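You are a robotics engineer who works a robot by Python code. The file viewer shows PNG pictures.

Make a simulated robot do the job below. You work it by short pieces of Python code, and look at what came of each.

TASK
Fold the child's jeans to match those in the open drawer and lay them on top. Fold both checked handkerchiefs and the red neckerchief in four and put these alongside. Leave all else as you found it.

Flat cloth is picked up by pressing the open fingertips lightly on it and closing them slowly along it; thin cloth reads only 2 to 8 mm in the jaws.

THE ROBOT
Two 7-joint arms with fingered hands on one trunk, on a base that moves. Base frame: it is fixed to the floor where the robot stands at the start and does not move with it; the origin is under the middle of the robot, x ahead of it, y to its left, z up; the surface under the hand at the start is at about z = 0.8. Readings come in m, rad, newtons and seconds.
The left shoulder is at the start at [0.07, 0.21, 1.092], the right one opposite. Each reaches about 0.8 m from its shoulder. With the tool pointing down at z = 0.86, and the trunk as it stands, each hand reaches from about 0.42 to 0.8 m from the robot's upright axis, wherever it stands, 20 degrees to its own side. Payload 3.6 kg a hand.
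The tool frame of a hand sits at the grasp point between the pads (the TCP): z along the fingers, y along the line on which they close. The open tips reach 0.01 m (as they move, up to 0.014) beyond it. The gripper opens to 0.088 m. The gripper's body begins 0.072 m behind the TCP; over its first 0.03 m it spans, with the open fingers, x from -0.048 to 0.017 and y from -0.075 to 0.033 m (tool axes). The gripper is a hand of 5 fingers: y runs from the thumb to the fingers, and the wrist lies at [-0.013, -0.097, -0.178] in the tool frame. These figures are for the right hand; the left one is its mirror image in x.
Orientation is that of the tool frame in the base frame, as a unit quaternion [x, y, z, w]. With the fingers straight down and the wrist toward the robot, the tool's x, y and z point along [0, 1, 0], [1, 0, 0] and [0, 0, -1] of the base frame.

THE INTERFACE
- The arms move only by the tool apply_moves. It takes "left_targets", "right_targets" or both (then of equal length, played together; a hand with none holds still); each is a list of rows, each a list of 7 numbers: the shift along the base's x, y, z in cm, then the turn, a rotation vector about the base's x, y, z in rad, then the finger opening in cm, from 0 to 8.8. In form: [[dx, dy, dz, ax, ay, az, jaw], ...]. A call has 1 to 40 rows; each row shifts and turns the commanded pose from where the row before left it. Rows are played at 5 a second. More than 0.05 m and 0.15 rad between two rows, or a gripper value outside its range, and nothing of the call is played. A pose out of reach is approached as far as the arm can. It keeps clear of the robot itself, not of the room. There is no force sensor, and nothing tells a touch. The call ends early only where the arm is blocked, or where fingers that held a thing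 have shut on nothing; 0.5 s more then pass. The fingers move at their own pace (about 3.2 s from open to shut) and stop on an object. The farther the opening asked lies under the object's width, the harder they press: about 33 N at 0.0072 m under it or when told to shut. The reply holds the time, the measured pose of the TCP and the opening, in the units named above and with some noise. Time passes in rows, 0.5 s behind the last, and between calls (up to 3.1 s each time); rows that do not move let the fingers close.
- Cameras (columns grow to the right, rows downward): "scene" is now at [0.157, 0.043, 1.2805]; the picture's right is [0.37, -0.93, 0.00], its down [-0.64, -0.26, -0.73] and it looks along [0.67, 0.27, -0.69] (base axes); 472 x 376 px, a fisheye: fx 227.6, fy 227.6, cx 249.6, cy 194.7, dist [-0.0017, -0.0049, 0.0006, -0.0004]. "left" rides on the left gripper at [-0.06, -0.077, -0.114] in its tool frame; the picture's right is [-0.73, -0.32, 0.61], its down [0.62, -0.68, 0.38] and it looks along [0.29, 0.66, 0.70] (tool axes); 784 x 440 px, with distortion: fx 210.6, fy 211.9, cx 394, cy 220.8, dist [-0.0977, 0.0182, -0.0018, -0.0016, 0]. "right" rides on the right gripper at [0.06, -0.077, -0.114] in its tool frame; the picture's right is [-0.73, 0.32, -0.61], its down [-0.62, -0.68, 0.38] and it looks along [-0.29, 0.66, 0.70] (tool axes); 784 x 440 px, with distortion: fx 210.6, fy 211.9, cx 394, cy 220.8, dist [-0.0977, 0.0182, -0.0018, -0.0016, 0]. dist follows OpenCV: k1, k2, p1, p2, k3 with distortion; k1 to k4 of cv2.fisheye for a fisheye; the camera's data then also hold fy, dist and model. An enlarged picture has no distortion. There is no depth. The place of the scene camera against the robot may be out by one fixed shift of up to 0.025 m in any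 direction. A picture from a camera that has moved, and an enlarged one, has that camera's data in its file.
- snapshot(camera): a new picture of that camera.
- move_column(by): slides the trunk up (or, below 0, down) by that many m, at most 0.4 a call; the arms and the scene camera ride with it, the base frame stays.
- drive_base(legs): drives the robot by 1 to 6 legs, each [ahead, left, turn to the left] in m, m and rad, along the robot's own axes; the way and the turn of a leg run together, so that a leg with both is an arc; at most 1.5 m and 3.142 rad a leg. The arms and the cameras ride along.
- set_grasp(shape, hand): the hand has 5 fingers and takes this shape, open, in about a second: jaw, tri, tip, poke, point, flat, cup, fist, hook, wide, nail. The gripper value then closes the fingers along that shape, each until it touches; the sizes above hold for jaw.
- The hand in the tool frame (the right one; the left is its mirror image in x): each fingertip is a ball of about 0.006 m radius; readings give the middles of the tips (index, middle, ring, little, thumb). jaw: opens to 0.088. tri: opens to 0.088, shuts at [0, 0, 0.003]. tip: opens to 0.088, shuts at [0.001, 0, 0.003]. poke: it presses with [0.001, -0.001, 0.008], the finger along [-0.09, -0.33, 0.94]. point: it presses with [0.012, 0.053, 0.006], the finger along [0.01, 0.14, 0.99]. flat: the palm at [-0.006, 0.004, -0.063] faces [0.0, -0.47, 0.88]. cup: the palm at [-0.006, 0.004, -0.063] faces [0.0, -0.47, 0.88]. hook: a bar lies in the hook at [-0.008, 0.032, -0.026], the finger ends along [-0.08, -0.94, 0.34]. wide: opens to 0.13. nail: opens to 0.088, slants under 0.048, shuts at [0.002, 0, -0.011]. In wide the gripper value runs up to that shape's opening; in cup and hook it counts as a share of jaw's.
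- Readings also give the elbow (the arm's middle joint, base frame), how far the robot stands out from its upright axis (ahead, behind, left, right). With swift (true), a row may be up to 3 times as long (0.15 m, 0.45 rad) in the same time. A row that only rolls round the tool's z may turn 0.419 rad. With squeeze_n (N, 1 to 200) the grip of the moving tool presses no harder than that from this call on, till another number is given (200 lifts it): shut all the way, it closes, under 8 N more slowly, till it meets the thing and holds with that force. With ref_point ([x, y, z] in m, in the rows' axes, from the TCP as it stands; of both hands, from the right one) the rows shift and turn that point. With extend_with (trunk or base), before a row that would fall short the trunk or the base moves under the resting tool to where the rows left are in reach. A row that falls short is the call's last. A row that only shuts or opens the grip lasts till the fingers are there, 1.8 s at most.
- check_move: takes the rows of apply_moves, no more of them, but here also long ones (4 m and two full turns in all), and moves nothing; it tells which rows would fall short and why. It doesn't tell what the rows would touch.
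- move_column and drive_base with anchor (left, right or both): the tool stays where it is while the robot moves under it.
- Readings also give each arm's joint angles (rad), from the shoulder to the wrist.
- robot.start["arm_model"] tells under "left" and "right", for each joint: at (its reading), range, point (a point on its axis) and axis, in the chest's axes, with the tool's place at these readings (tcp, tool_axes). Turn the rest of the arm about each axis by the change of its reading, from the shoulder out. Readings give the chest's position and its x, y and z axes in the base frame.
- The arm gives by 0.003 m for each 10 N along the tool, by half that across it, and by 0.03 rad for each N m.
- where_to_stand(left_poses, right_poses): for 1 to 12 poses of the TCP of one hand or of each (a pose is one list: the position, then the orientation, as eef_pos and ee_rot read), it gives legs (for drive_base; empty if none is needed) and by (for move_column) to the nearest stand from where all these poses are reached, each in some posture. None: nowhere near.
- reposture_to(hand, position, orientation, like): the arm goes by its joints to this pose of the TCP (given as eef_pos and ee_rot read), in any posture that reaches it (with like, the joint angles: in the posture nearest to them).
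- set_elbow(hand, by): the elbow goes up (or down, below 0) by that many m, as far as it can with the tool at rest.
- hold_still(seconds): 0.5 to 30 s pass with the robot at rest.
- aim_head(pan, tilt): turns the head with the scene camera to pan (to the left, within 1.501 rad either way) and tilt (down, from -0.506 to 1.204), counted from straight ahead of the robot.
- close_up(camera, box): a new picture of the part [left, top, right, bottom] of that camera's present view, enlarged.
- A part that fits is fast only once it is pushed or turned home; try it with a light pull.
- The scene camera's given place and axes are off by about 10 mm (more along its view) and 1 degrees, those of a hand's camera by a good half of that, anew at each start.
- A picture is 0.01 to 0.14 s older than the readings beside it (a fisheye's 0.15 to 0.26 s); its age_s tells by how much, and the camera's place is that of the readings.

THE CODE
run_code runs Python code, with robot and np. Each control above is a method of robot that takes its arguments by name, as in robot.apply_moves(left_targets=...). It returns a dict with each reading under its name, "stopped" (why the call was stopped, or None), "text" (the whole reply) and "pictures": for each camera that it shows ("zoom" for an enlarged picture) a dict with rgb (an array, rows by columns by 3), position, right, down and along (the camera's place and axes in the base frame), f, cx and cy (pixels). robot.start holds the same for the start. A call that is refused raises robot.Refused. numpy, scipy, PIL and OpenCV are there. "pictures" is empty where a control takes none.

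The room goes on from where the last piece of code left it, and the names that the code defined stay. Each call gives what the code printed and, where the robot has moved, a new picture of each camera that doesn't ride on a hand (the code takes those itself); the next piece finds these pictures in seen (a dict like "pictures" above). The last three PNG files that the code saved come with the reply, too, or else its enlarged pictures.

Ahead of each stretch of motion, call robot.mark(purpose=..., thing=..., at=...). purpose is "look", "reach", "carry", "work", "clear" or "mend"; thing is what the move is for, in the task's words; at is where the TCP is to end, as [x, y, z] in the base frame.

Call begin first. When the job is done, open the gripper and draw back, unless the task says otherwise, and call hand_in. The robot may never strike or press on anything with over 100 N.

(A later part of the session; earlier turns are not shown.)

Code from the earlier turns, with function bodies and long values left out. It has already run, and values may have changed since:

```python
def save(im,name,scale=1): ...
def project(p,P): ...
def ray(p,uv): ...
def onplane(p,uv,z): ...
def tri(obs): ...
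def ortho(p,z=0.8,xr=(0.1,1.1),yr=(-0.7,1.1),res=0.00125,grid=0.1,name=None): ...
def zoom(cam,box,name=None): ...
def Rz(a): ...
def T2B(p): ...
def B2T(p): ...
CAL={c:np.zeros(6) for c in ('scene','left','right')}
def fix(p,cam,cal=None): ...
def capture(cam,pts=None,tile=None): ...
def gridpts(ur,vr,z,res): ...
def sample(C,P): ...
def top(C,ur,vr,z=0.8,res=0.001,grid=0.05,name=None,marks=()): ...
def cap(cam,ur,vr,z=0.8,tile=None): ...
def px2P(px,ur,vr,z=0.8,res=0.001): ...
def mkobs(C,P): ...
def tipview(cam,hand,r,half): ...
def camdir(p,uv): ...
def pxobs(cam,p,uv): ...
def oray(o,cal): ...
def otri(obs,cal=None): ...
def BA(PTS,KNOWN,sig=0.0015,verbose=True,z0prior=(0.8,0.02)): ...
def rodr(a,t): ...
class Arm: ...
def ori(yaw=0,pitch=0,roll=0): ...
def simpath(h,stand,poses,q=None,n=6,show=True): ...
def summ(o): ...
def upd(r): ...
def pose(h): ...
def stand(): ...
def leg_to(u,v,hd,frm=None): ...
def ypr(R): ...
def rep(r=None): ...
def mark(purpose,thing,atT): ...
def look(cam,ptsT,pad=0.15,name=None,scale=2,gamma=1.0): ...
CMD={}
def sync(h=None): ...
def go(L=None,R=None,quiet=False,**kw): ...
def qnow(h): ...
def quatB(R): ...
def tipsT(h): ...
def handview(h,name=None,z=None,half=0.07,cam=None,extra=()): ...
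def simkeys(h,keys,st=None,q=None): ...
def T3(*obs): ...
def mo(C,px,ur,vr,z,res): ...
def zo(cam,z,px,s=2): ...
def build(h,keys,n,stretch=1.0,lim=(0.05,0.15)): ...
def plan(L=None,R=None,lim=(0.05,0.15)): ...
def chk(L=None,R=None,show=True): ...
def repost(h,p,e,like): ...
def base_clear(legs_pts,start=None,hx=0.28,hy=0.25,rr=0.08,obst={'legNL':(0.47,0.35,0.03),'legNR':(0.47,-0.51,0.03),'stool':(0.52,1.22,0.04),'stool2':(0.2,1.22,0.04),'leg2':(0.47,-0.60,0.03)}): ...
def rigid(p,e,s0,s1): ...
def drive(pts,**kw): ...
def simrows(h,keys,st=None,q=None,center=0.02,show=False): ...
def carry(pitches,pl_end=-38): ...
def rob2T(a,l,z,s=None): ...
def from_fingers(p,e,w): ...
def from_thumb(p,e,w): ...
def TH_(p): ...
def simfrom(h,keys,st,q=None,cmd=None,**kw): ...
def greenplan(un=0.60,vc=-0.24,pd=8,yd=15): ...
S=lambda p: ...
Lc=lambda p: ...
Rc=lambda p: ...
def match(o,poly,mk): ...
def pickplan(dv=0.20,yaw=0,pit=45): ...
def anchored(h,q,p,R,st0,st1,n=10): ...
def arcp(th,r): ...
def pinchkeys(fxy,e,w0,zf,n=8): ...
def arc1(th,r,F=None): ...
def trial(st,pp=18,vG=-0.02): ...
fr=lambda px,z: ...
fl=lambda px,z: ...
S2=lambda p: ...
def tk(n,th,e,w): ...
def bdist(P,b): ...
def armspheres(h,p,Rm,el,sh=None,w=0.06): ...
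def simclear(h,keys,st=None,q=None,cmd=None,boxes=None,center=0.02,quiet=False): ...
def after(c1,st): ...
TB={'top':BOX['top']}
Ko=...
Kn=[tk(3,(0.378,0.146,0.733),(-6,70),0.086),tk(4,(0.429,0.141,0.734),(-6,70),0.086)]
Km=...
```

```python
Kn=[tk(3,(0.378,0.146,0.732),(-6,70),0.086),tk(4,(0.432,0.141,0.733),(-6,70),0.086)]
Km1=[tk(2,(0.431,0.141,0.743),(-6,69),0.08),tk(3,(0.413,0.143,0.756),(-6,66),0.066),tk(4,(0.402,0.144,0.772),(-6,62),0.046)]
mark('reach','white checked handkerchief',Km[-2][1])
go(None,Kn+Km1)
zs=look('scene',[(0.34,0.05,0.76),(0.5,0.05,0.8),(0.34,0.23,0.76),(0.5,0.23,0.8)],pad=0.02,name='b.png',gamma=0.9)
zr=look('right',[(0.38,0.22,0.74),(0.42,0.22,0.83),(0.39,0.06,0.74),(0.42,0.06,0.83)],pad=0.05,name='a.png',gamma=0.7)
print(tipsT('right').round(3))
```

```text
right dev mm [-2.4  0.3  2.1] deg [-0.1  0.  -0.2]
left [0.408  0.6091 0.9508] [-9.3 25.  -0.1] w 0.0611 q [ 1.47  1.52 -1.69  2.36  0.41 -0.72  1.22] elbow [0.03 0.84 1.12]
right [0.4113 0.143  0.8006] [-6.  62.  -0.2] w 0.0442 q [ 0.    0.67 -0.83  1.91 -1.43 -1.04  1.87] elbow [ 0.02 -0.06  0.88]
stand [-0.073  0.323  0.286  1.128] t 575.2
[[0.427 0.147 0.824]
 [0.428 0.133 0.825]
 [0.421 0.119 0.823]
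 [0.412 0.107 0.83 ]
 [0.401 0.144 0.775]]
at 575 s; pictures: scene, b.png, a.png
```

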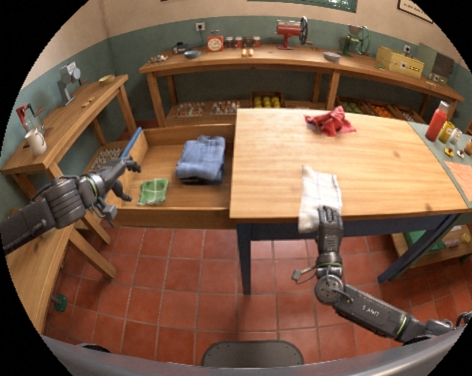

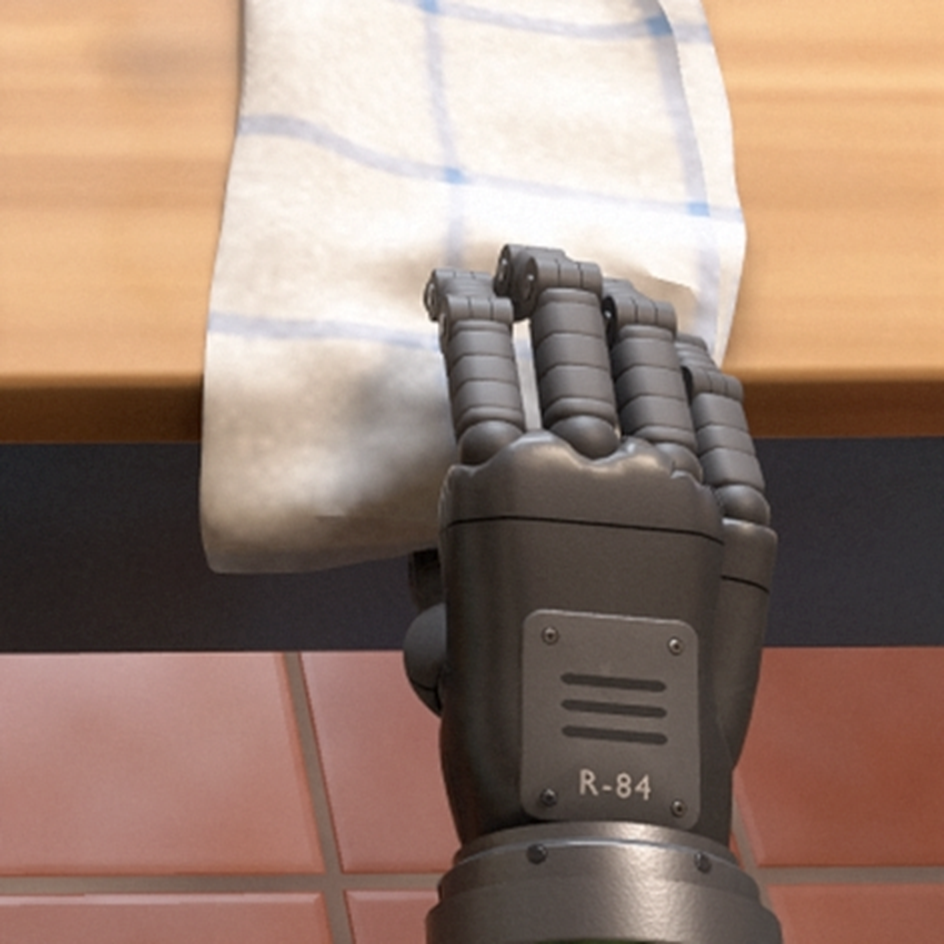

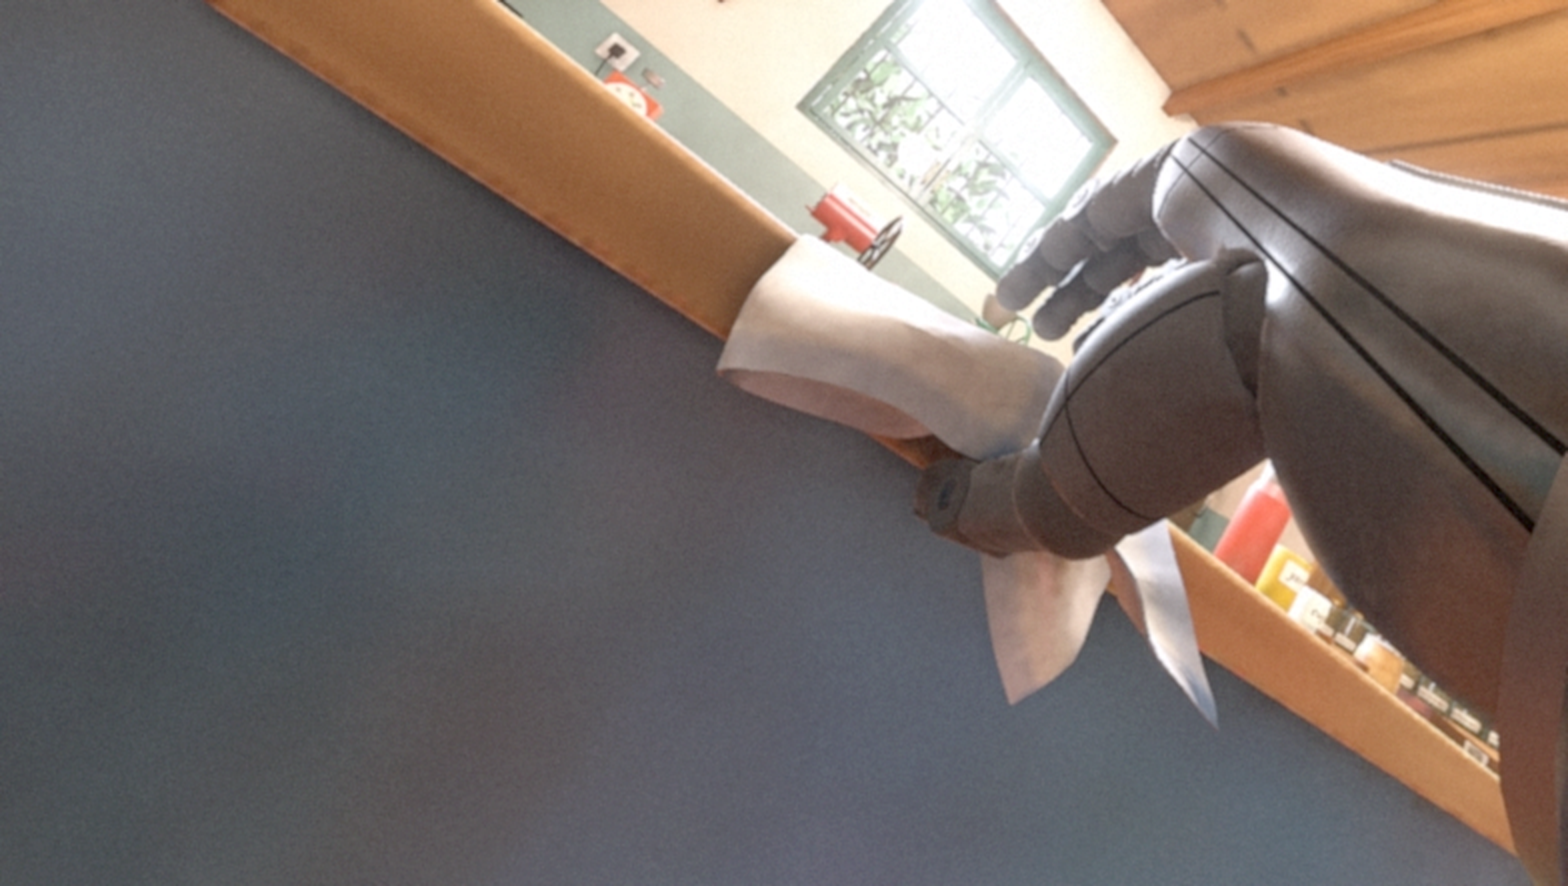

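```python
Km2=[tk(10,(0.404,0.144,0.797),(-6,52),0.0),(2,None,None,None)]
Kl=[(6,(0.43,0.14,0.89),(-4,40),None)]
assert chk(None,Km2+Kl)
go(None,Km2,squeeze_n=12)
zr=look('right',[(0.38,0.22,0.76),(0.42,0.22,0.83),(0.39,0.06,0.76),(0.42,0.06,0.83)],pad=0.05,name='a.png',gamma=0.7)
mark('carry','white checked handkerchief',Kl[-1][1])
go(None,Kl)
p,_=pose('right')
zs=look('scene',[p+[-0.06,-0.1,0.0],p+[0.2,0.08,-0.09],p+[-0.06,0.08,-0.09],p+[0.2,-0.12,-0.09]],pad=0.05,name='b.png',gamma=0.9)
zr=look('right',[p+[-0.02,-0.08,0.02],p+[0.1,0.08,-0.09],p+[-0.02,0.08,-0.03],p+[0.0,-0.08,-0.09]],pad=0.05,name='c.png',gamma=0.7)
```

```text
check (18 rows): every row is in reach
right dev mm [-2.2 -0.2  1.8] deg [ 0.1 -0.1 -0.1]
left [0.408  0.6091 0.9508] [-9.3 25.  -0.1] w 0.0611 q [ 1.47  1.52 -1.69  2.36  0.41 -0.72  1.22] elbow [0.03 0.84 1.12]
right [0.4039 0.1436 0.8048] [-6.3 52.1  0.2] w 0.0065 q [-0.02  0.71 -0.79  2.06 -1.13 -1.02  1.64] elbow [ 0.01 -0.07  0.88]
stand [-0.073  0.323  0.286  1.128] t 578.5
right dev mm [-1.8 -0.1  1.8] deg [-0.1  0.2  0.1]
left [0.4079 0.609  0.9509] [-9.3 25.  -0.1] w 0.0611 q [ 1.47  1.52 -1.69  2.36  0.42 -0.72  1.22] elbow [0.03 0.84 1.12]
right [0.4282 0.1399 0.8918] [-3.8 39.8 -0.2] w 0.0052 q [ 0.21  0.81 -0.69  2.33 -0.42 -1.18  1.18] elbow [ 0.07 -0.09  0.91]
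stand [-0.073  0.323  0.286  1.128] t 580.4
at 580 s; pictures: scene, a.png, b.png, c.png
```

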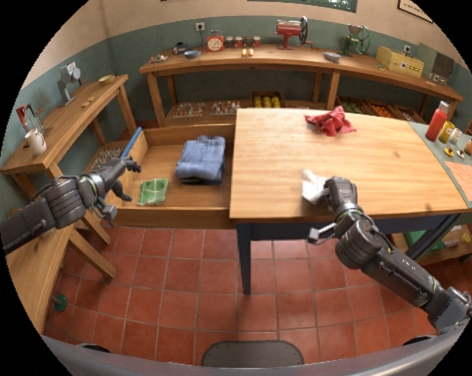

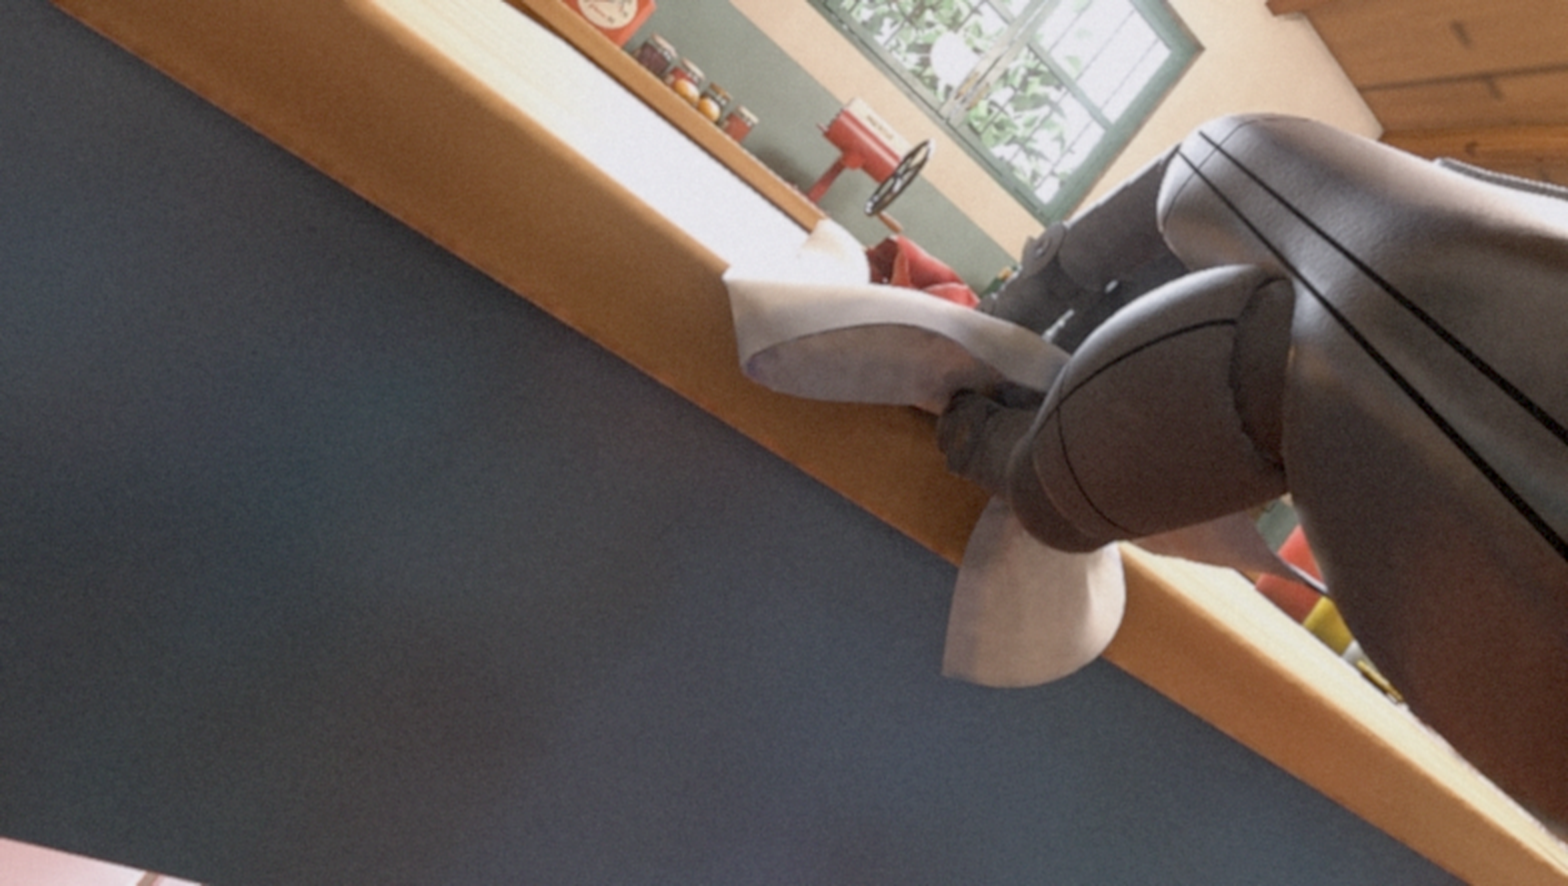

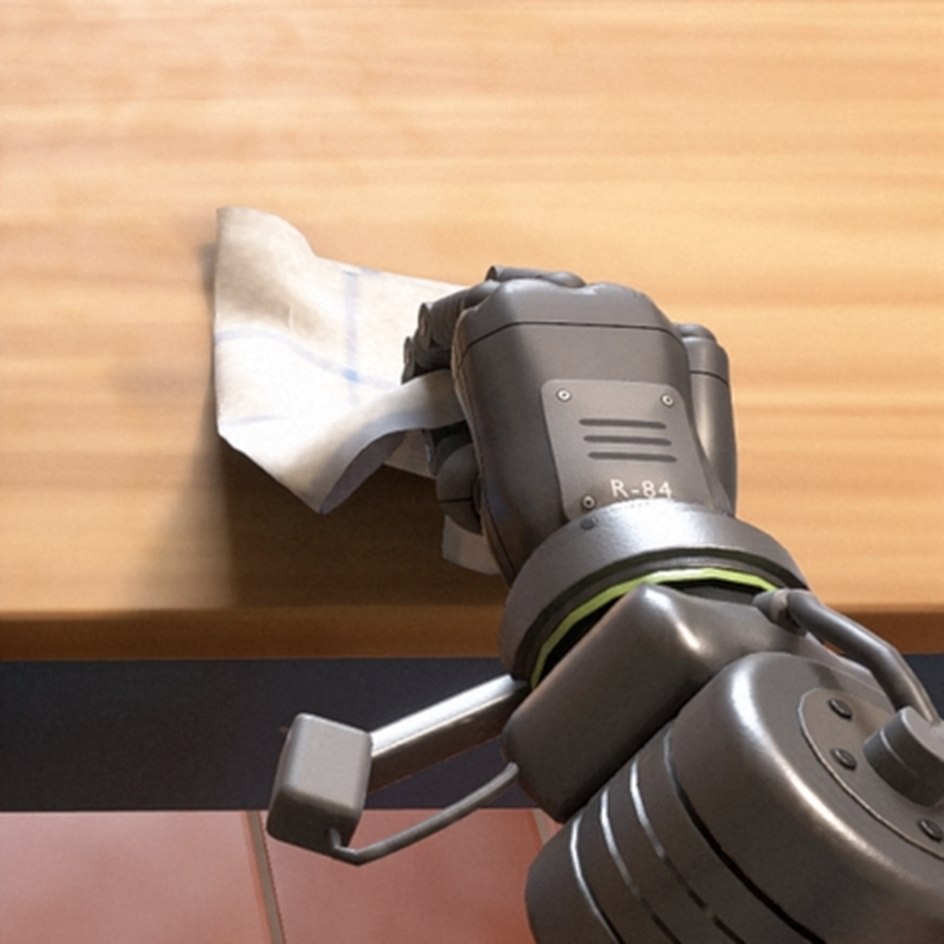

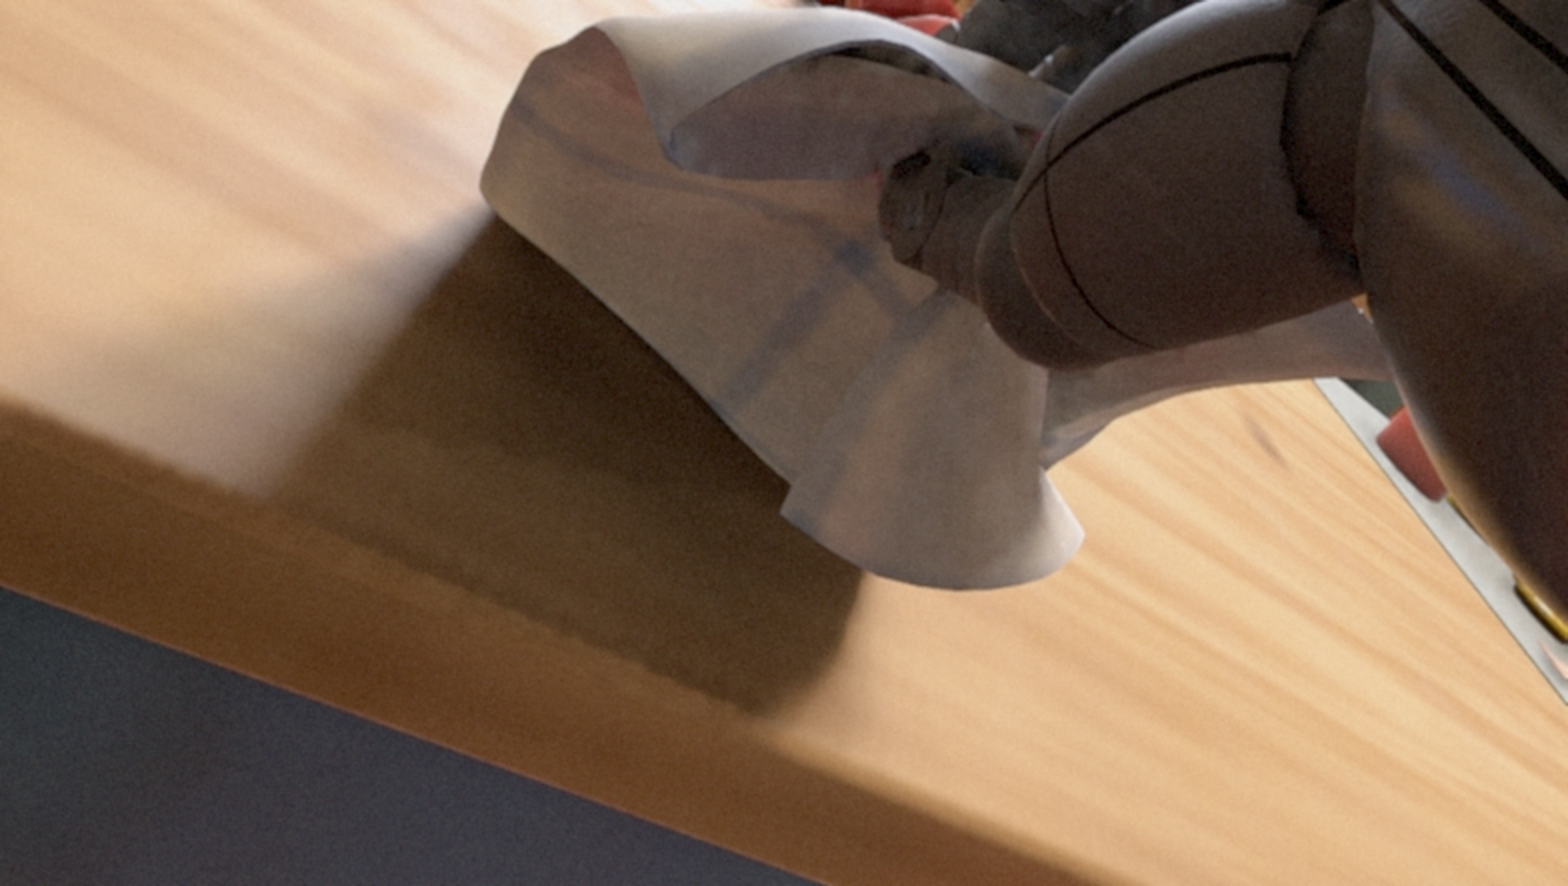

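```python
zc=stand()[3]
Rup=[(8,(0.52,0.11,1.05),(0,15),None)]
q2,c2=simclear('right',Rup,boxes=TB)
vW=0.545
KW=[(6,(0.665,vW,0.88),(2,10),None),(3,(0.645,vW,0.84),(2,10),None),(6,(0.535,vW,0.748),(2,8),None),(3,(0.57,vW,0.735),(2,-2),None),(3,(0.60,vW,0.705),(2,-10),None),(3,(0.617,vW,0.665),(2,-15),None),(5,(0.625,vW,0.675),(2,-15),0.04),(6,(0.60,vW,0.85),(2,0),0.04)]
for st in [(0.08,0.74,0,zc),(0.05,0.74,0,zc),(0.08,0.68,0,zc),(0.08,0.68,-12,zc),(0.05,0.66,-12,zc),(0.12,0.74,-10,zc)]:
    simclear('right',KW,st=st,q=q2,cmd=after(c2,st))
```

```text
right [-0.07  0.32  0.29  1.13] err 0.000 margin 0.01 j6 q6 -1.41..-1.21 q [ 1.3   0.89 -1.    1.92  0.8  -1.4   0.89] el [ 0.21 -0.11  1.09] {}
right [0.08 0.74 0.   1.13] err 0.000 margin 0.05 j6 q6 -1.36..-0.94 q [ 1.14  0.96 -1.38  2.01  0.71 -1.2   1.12] el [0.33 0.29 1.05] {'near': (0.024, 'thumb', 14), 'jeans': (0.007, 'little', 28)}
right [0.05 0.74 0.   1.13] err 0.000 margin 0.06 j6 q6 -1.35..-0.92 q [ 1.15  0.9  -1.37  1.88  0.74 -1.17  1.05] el [0.31 0.31 1.05] {'near': (0.024, 'thumb', 14), 'jeans': (0.007, 'little', 28)}
right [0.08 0.68 0.   1.13] err 0.000 margin 0.04 j6 q6 -1.37..-0.98 q [ 1.24  0.8  -1.51  1.99  0.68 -1.27  1.27] el [0.37 0.27 1.05] {'near': (0.024, 'thumb', 14), 'table': (np.float64(0.076), 'fore', 23), 'jeans': (0.007, 'little', 28), 'top': (np.float64(0.076), 'fore', 23)}
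right [  0.08   0.68 -12.     1.13] err 0.000 margin 0.04 j6 q6 -1.38..-0.94 q [ 1.3   0.5  -1.56  1.79  0.72 -1.22  1.18] el [0.34 0.28 1.05] {'near': (0.023, 'thumb', 17), 'jeans': (0.007, 'little', 33)}
right [  0.05   0.66 -12.     1.13] err 0.000 margin 0.04 j6 q6 -1.38..-0.90 q [ 1.31  0.39 -1.55  1.63  0.75 -1.19  1.14] el [0.33 0.29 1.05] {'near': (0.024, 'thumb', 19), 'jeans': (0.008, 'little', 37)}
right [  0.12   0.74 -10.     1.13] err 0.000 margin 0.05 j6 q6 -1.36..-0.97 q [ 1.21  0.78 -1.47  2.02  0.69 -1.22  1.14] el [0.34 0.29 1.05] {'near': (0.024, 'thumb', 14), 'table': (np.float64(0.077), 'fore', 23), 'jeans': (0.007, 'little', 28), 'top': (np.float64(0.077), 'fore', 23)}
at 580 s; pictures: none, as the robot has not moved
```

```python
Rup=[(9,(0.55,0.11,1.045),(14,20),None)]
q2,c2=simclear('right',Rup,boxes=TB)
st=(0.06,0.72,-4,zc)
simclear('right',KW,st=st,q=q2,cmd=after(c2,st))
print(after(c2,st)[0], after(CMD['left'],st)[0])
assert chk(None,Rup)
mark('carry','white checked handkerchief',(0.665,vW,0.88))
go(None,Rup,quiet=True)
drive([st[:3]])
p,_=pose('right')
zs=look('scene',[p+[-0.06,-0.1,0.02],p+[0.08,0.1,0.02],p+[-0.06,0.1,-0.25],p+[0.08,-0.1,-0.25]],pad=0.05,name='b.png',gamma=0.8)
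zr=look('right',[p+[-0.03,-0.08,0.02],p+[0.08,0.08,0.02],p+[-0.03,0.08,-0.25],p+[0.05,-0.08,-0.25]],pad=0.05,name='a.png',gamma=0.8)
C=cap('scene',(0.42,1.05),(0.35,0.95),z=0.7)
top(C,(0.42,1.05),(0.35,0.95),z=0.752,res=0.0008,name='c.png')
```

```text
right [-0.07  0.32  0.29  1.13] err 0.000 margin 0.20 j6 q6 -1.21..-1.16 q [ 1.06  0.81 -0.71  1.8   0.84 -1.21  0.49] el [ 0.2  -0.1   1.04] {}
right [ 0.06  0.72 -4.    1.13] err 0.000 margin 0.13 j6 q6 -1.28..-1.02 q [ 1.04  0.74 -1.22  1.86  0.67 -1.28  0.99] el [0.32 0.3  1.01] {'near': (0.024, 'thumb', 14), 'table': (np.float64(0.072), 'fore', 23), 'jeans': (0.007, 'little', 28), 'top': (np.float64(0.072), 'fore', 23)}
[0.66584391 0.46126663 1.045     ] [0.56099103 0.96933132 0.9495    ]
check (9 rows): every row is in reach
{'legNL': 0.161, 'legNR': 0.643, 'stool': 0.305, 'stool2': 0.219, 'leg2': 0.724}
left [0.559  0.9625 0.952 ] [-13.5  25.    0.1] w 0.0611 q [ 1.47  1.52 -1.69  2.36  0.41 -0.72  1.22] elbow [0.2  1.22 1.12]
right [0.6619 0.4544 1.0463] [ 9.8 20.1 -0.1] w 0.0049 q [ 1.02  0.81 -0.63  1.83  0.83 -1.25  0.46] elbow [0.3  0.28 1.03]
stand [ 0.059  0.715 -3.724  1.128] t 585.7
at 587 s; pictures: scene, b.png, a.png, c.png
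```

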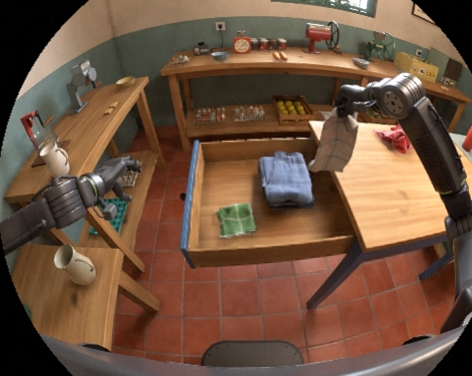

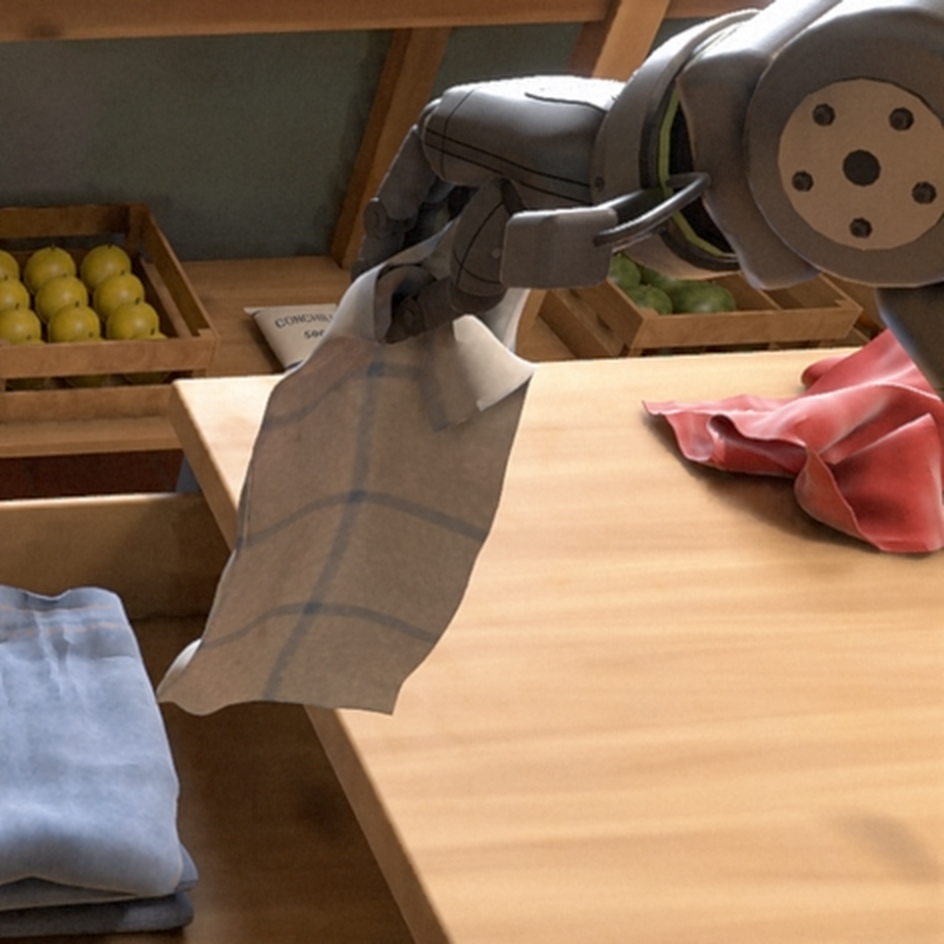

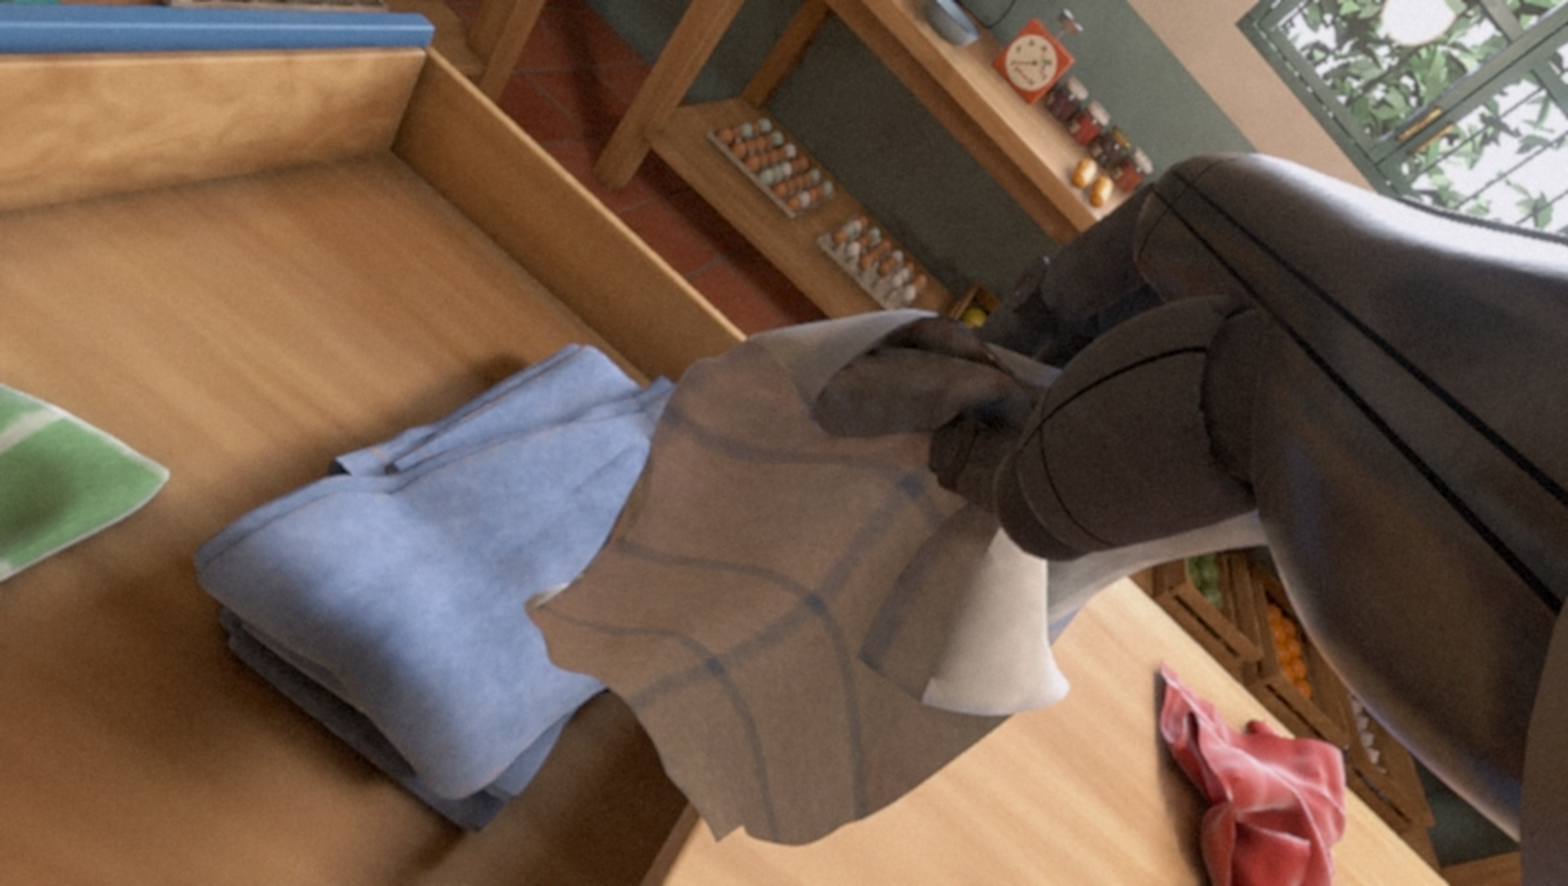

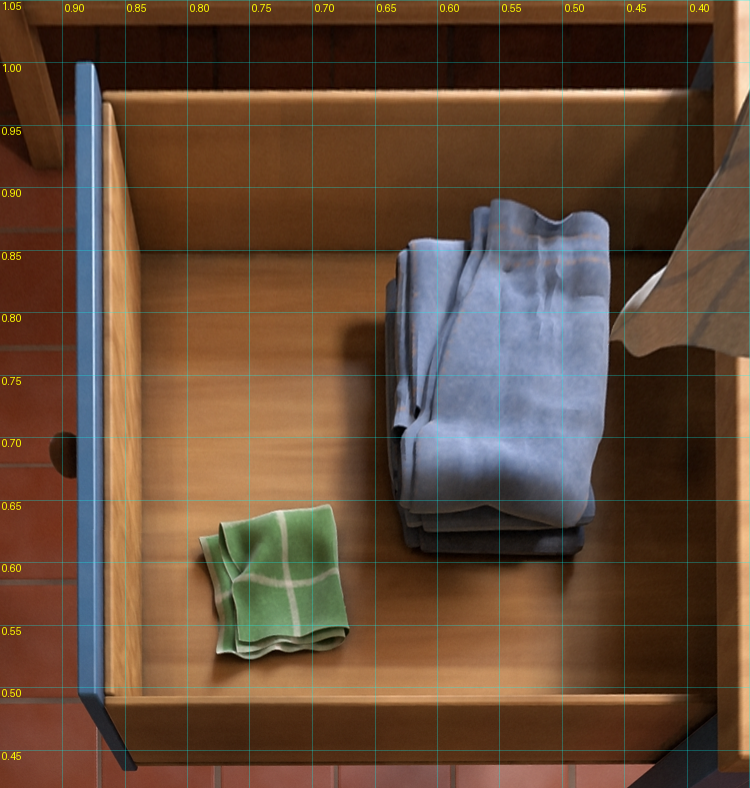

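```python
p,Rm=pose('right'); Y=Rz(-np.radians(9.8))
for nm,a,b in [('spine end',(157,698),(526,608)),('open corner',(392,713),(718,840)),('stripe end',(268,702),(632,703)),('cross3',(312,607),(715,664)),('cross2',(355,496),(817,603)),('cross1',(375,370),(910,487)),('curl corner',(437,430),(860,657)),('curl bulge',(535,367),(1068,690))]:
    X,e=T3(S(a),Rc(b)); print(nm,(Y@(X-p)).round(3),e, round(np.linalg.norm(X-p),3))
```

```text
spine end [ 0.03   0.045 -0.205] [0.7 0.7] 0.212
open corner [-0.009 -0.062 -0.206] [1.2 1.2] 0.216
stripe end [ 0.02 -0.01 -0.21] [2.1 2.1] 0.211
cross3 [ 0.015 -0.014 -0.148] [0.9 0.9] 0.15
cross2 [ 0.012 -0.015 -0.087] [0.2 0.2] 0.089
cross1 [ 0.009 -0.001 -0.025] [0.7 0.7] 0.027
curl corner [-0.037  0.001 -0.022] [0.4 0.4] 0.043
curl bulge [-0.034 -0.034 -0.004] [0.5 0.5] 0.048
at 587 s; pictures: none, as the robot has not moved
```

```python
vW=0.55
K1=[(4,(0.645,vW-0.02,1.0),(6,16),None),(5,(0.645,vW,0.865),(3,14),None),(2,(0.632,vW,0.84),(3,14),None),(7,(0.535,vW,0.755),(3,10),None)]
simclear('right',K1)
assert chk(None,K1)
mark('work','white checked handkerchief',(0.61,vW,0.665))
go(None,K1)
p,_=pose('right')
zs=look('scene',[(0.5,0.44,0.643),(0.7,0.44,0.643),(0.5,0.66,0.643),(0.7,0.66,0.643),p],pad=0.05,name='b.png',gamma=0.8)
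zr=look('right',[p+[-0.03,-0.08,0.02],(0.68,0.64,0.643),(0.52,0.62,0.643),(0.52,0.46,0.643)],pad=0.05,name='a.png',gamma=0.8)
zl=look('left',[(0.5,0.44,0.643),(0.7,0.44,0.643),(0.5,0.66,0.643),(0.7,0.66,0.643),p],pad=0.05,name='c.png',gamma=0.8)
```

```text
right [ 0.06  0.71 -3.72  1.13] err 0.000 margin 0.06 j6 q6 -1.35..-1.12 q [ 0.61  0.79 -1.18  2.02  0.11 -1.13  1.17] el [0.24 0.29 0.94] {'near': (0.028, 'thumb', 17)}
check (18 rows): every row is in reach
right dev mm [-1.4  2.7  1.7] deg [0.  0.3 0. ]
left [0.5597 0.9645 0.9511] [-13.5  25.   -0. ] w 0.0611 q [ 1.47  1.52 -1.69  2.36  0.41 -0.72  1.22] elbow [0.2  1.22 1.12]
right [0.5336 0.5527 0.7567] [3.  9.7 0. ] w 0.0049 q [ 0.66  0.82 -1.24  2.04  0.12 -1.13  1.22] elbow [0.25 0.29 0.95]
stand [ 0.059  0.715 -3.724  1.129] t 591.5
at 592 s; pictures: scene, b.png, a.png, c.png
```

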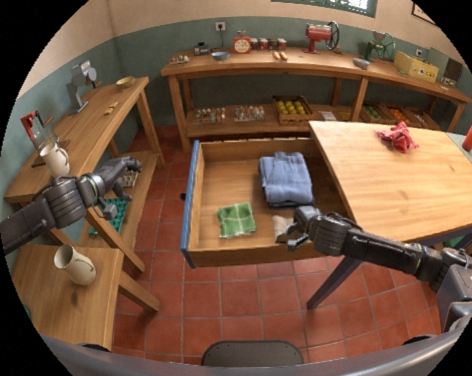

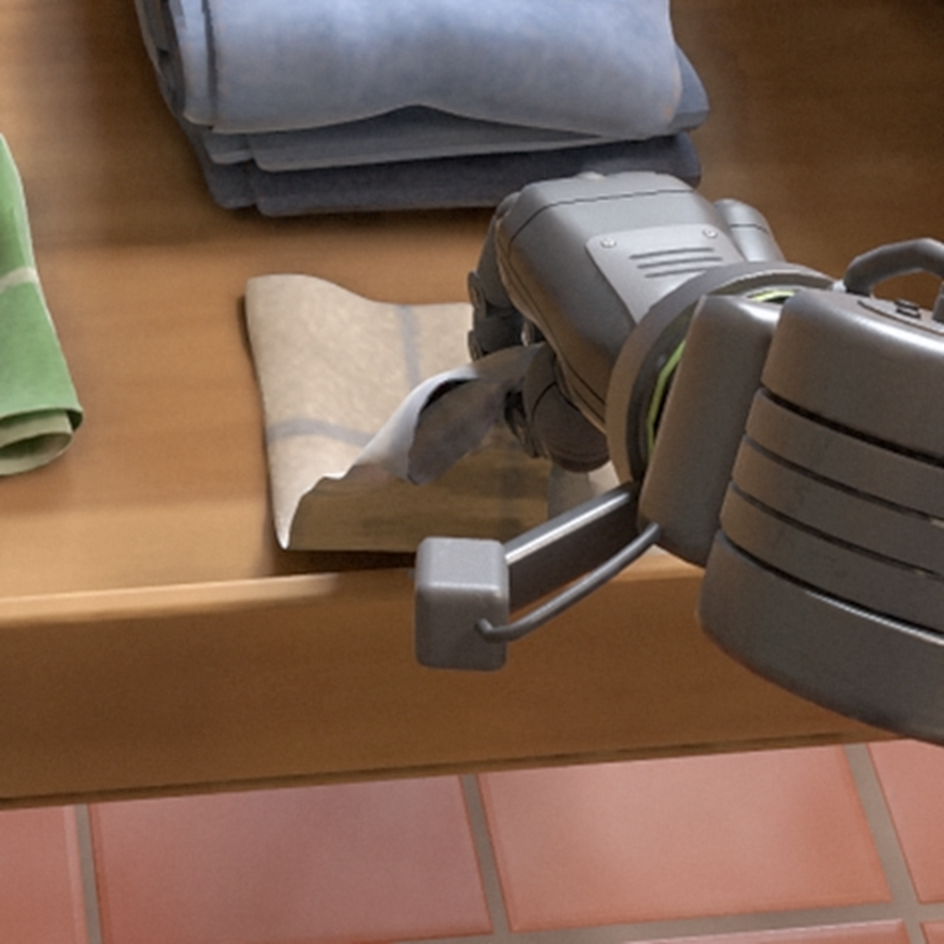

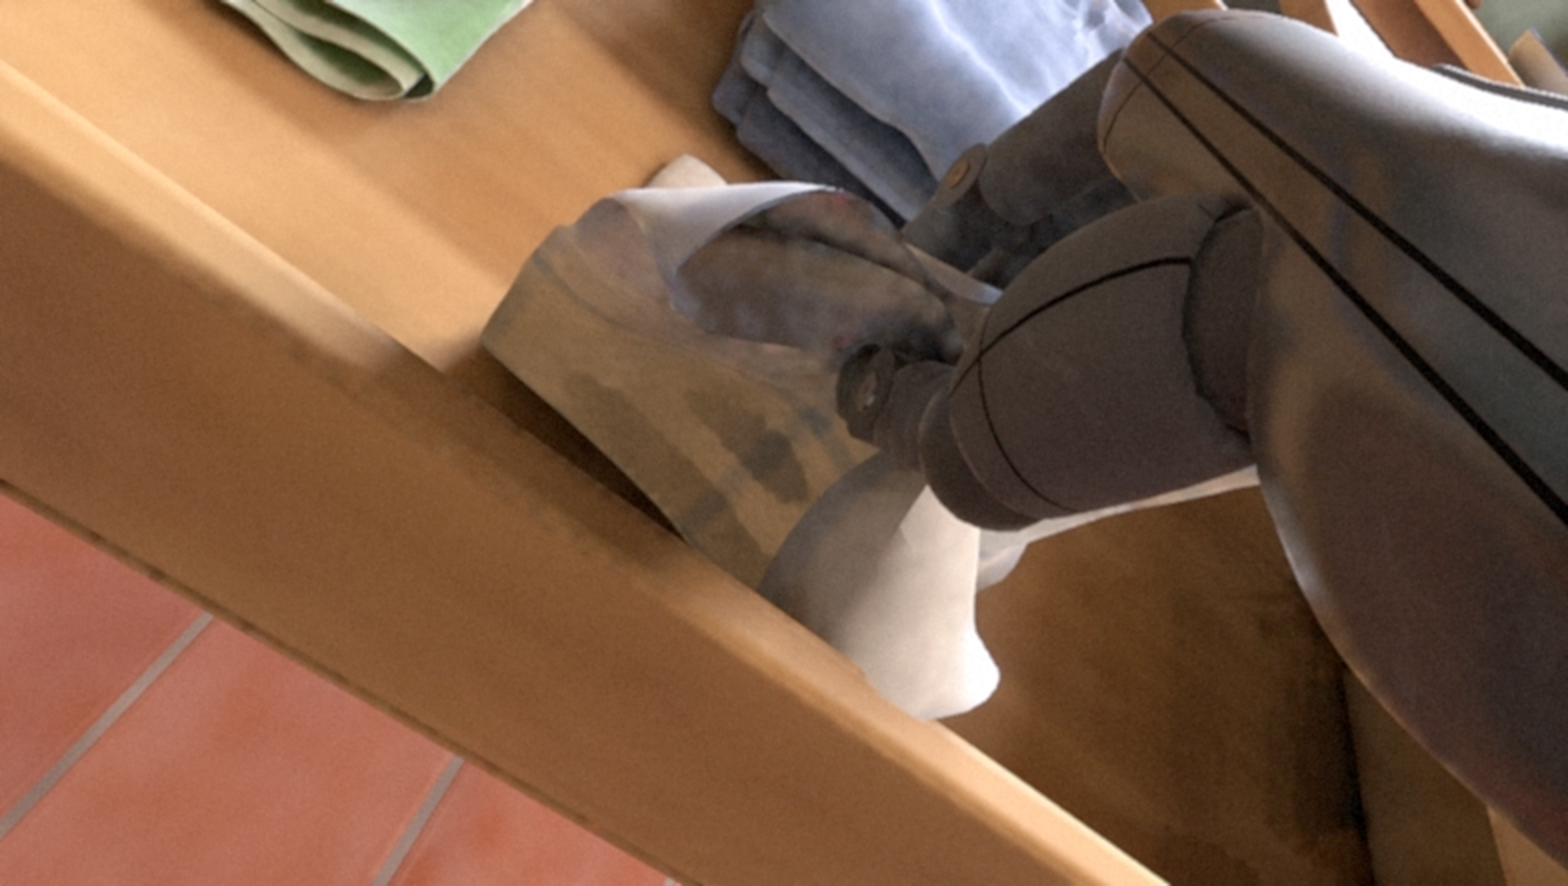

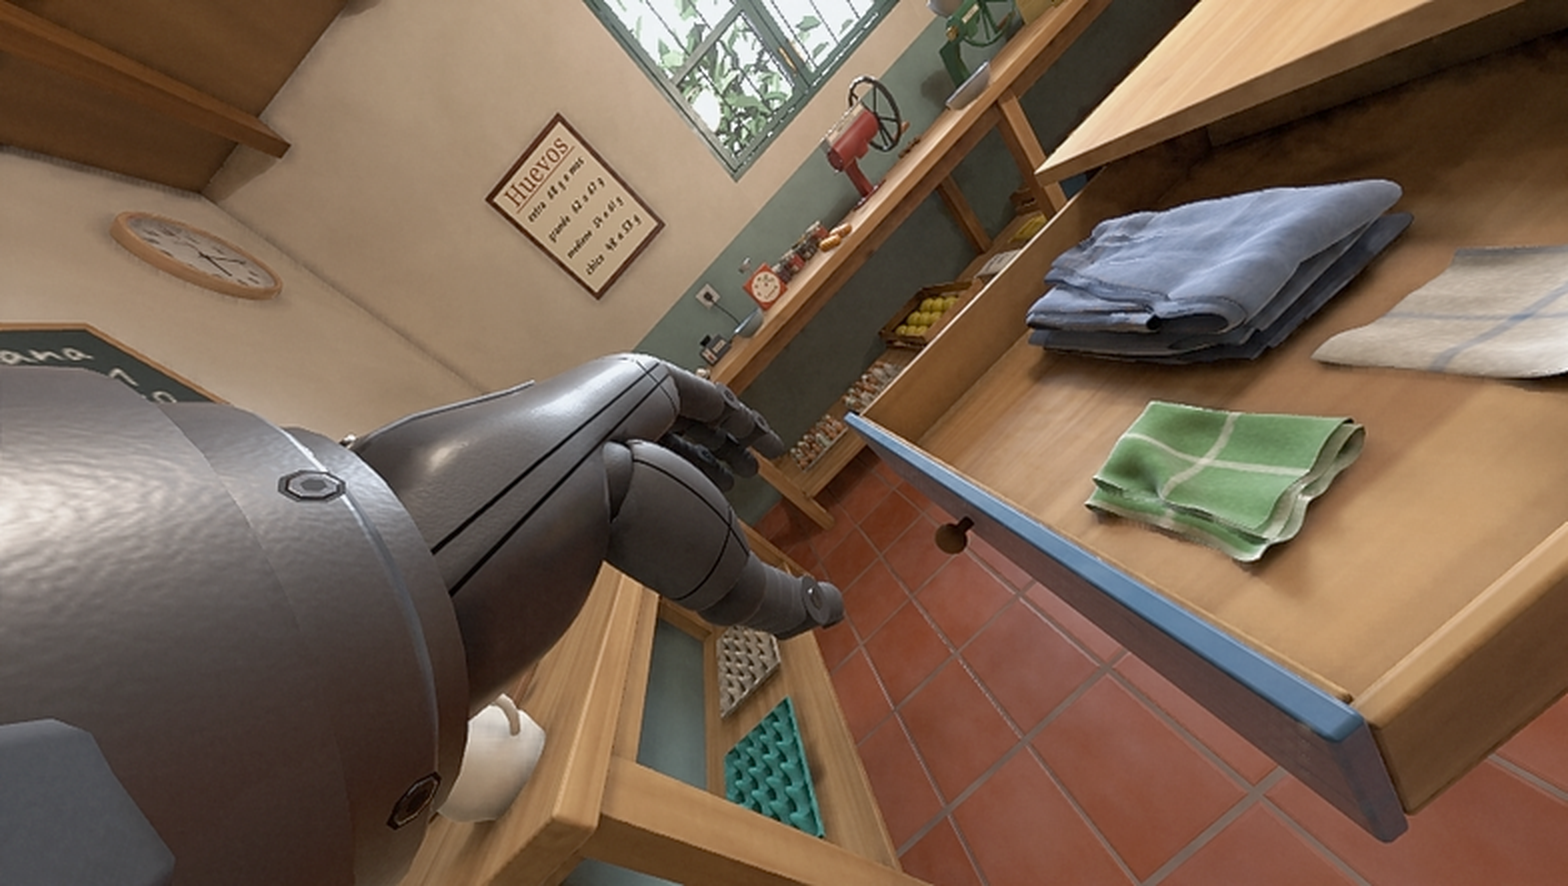

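```python
def onz(o,z):
    a,d=oray(o,CAL); a2=B2T(a); d=B2T(a+d)-a2; return (a2+d*((z-a2[2])/d[2])).round(3)
print('spine end',T3(S((247,280)),Lc((1312,357))))
print('stripe end',T3(S((404,305)),Lc((1385,318))), onz(S((404,305)),0.648))
print('stripe3 at spine',T3(S((268,438)),Lc((1435,368))))
print('open corner',onz(Lc((1455,250)),0.65),onz(Lc((1450,265)),0.65))
print('fold spine',T3(S((285,548)),Rc((482,345))))
print('top spine corner',T3(S((413,484)),Rc((682,305))))
print('jeans',onz(S((400,212)),0.645))
print(pose('right')[0])
```

```text
spine end (array([0.654, 0.605, 0.656]), array([0.2, 0.2]))
stripe end (array([0.645, 0.553, 0.648]), array([1., 1.])) [0.646 0.553 0.648]
stripe3 at spine (array([0.597, 0.606, 0.652]), array([0.8, 0.8]))
open corner [0.644 0.484 0.65 ] [0.639 0.501 0.65 ]
fold spine (array([0.553, 0.607, 0.658]), array([0.7, 0.7]))
top spine corner (array([0.509, 0.59 , 0.768]), array([0.7, 0.7]))
jeans [0.686 0.546 0.645]
[0.53359513 0.55271545 0.7567    ]
at 592 s; pictures: none, as the robot has not moved
```

```python
K2=[(3,(0.565,0.552,0.745),(3,2),None),(3,(0.595,0.552,0.717),(3,-6),None),(4,(0.617,0.551,0.667),(3,-12),None)]
K3=[(5,(0.626,0.551,0.672),(3,-12),0.026),(4,(0.628,0.551,0.685),(3,-10),0.044),(6,(0.60,0.551,0.84),(3,0),0.05)]
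simclear('right',K2+K3)
assert chk(None,K2+K3)
go(None,K2)
p,_=pose('right')
zs=look('scene',[(0.5,0.46,0.643),(0.68,0.46,0.643),(0.5,0.64,0.643),(0.68,0.64,0.643),p],pad=0.05,name='b.png',gamma=0.8)
zr=look('right',[p+[0,0,0.04],(0.66,0.62,0.643),(0.54,0.62,0.643),(0.54,0.47,0.643),(0.66,0.47,0.643)],pad=0.05,name='a.png',gamma=0.8)
zl=look('left',[(0.56,0.48,0.643),(0.68,0.48,0.643),(0.56,0.62,0.643),(0.68,0.62,0.643),p+[0,0,0.04]],pad=0.05,name='c.png',gamma=0.8)
```

```text
right [ 0.06  0.71 -3.72  1.13] err 0.000 margin 0.17 j6 q6 -1.24..-0.97 q [ 1.07  0.72 -1.29  1.84  0.66 -1.24  1.02] el [0.32 0.3  1.02] {'near': (0.033, 'thumb', 0), 'table': (np.float64(0.074), 'fore', 9), 'jeans': (0.003, 'little', 18), 'top': (np.float64(0.074), 'fore', 9)}
check (25 rows): every row is in reach
right dev mm [-1.3  2.1  1.5] deg [0.1 0.2 0.2]
left [0.5598 0.9647 0.9509] [-13.5  25.   -0. ] w 0.0611 q [ 1.47  1.52 -1.69  2.36  0.41 -0.73  1.22] elbow [0.2  1.22 1.12]
right [0.6157 0.5531 0.6685] [  3.2 -12.2   0.1] w 0.0042 q [ 0.86  0.47 -1.27  1.26  0.68 -1.    0.77] elbow [0.33 0.37 0.95]
stand [ 0.059  0.715 -3.724  1.128] t 594.0
at 594 s; pictures: scene, b.png, a.png, c.png
```

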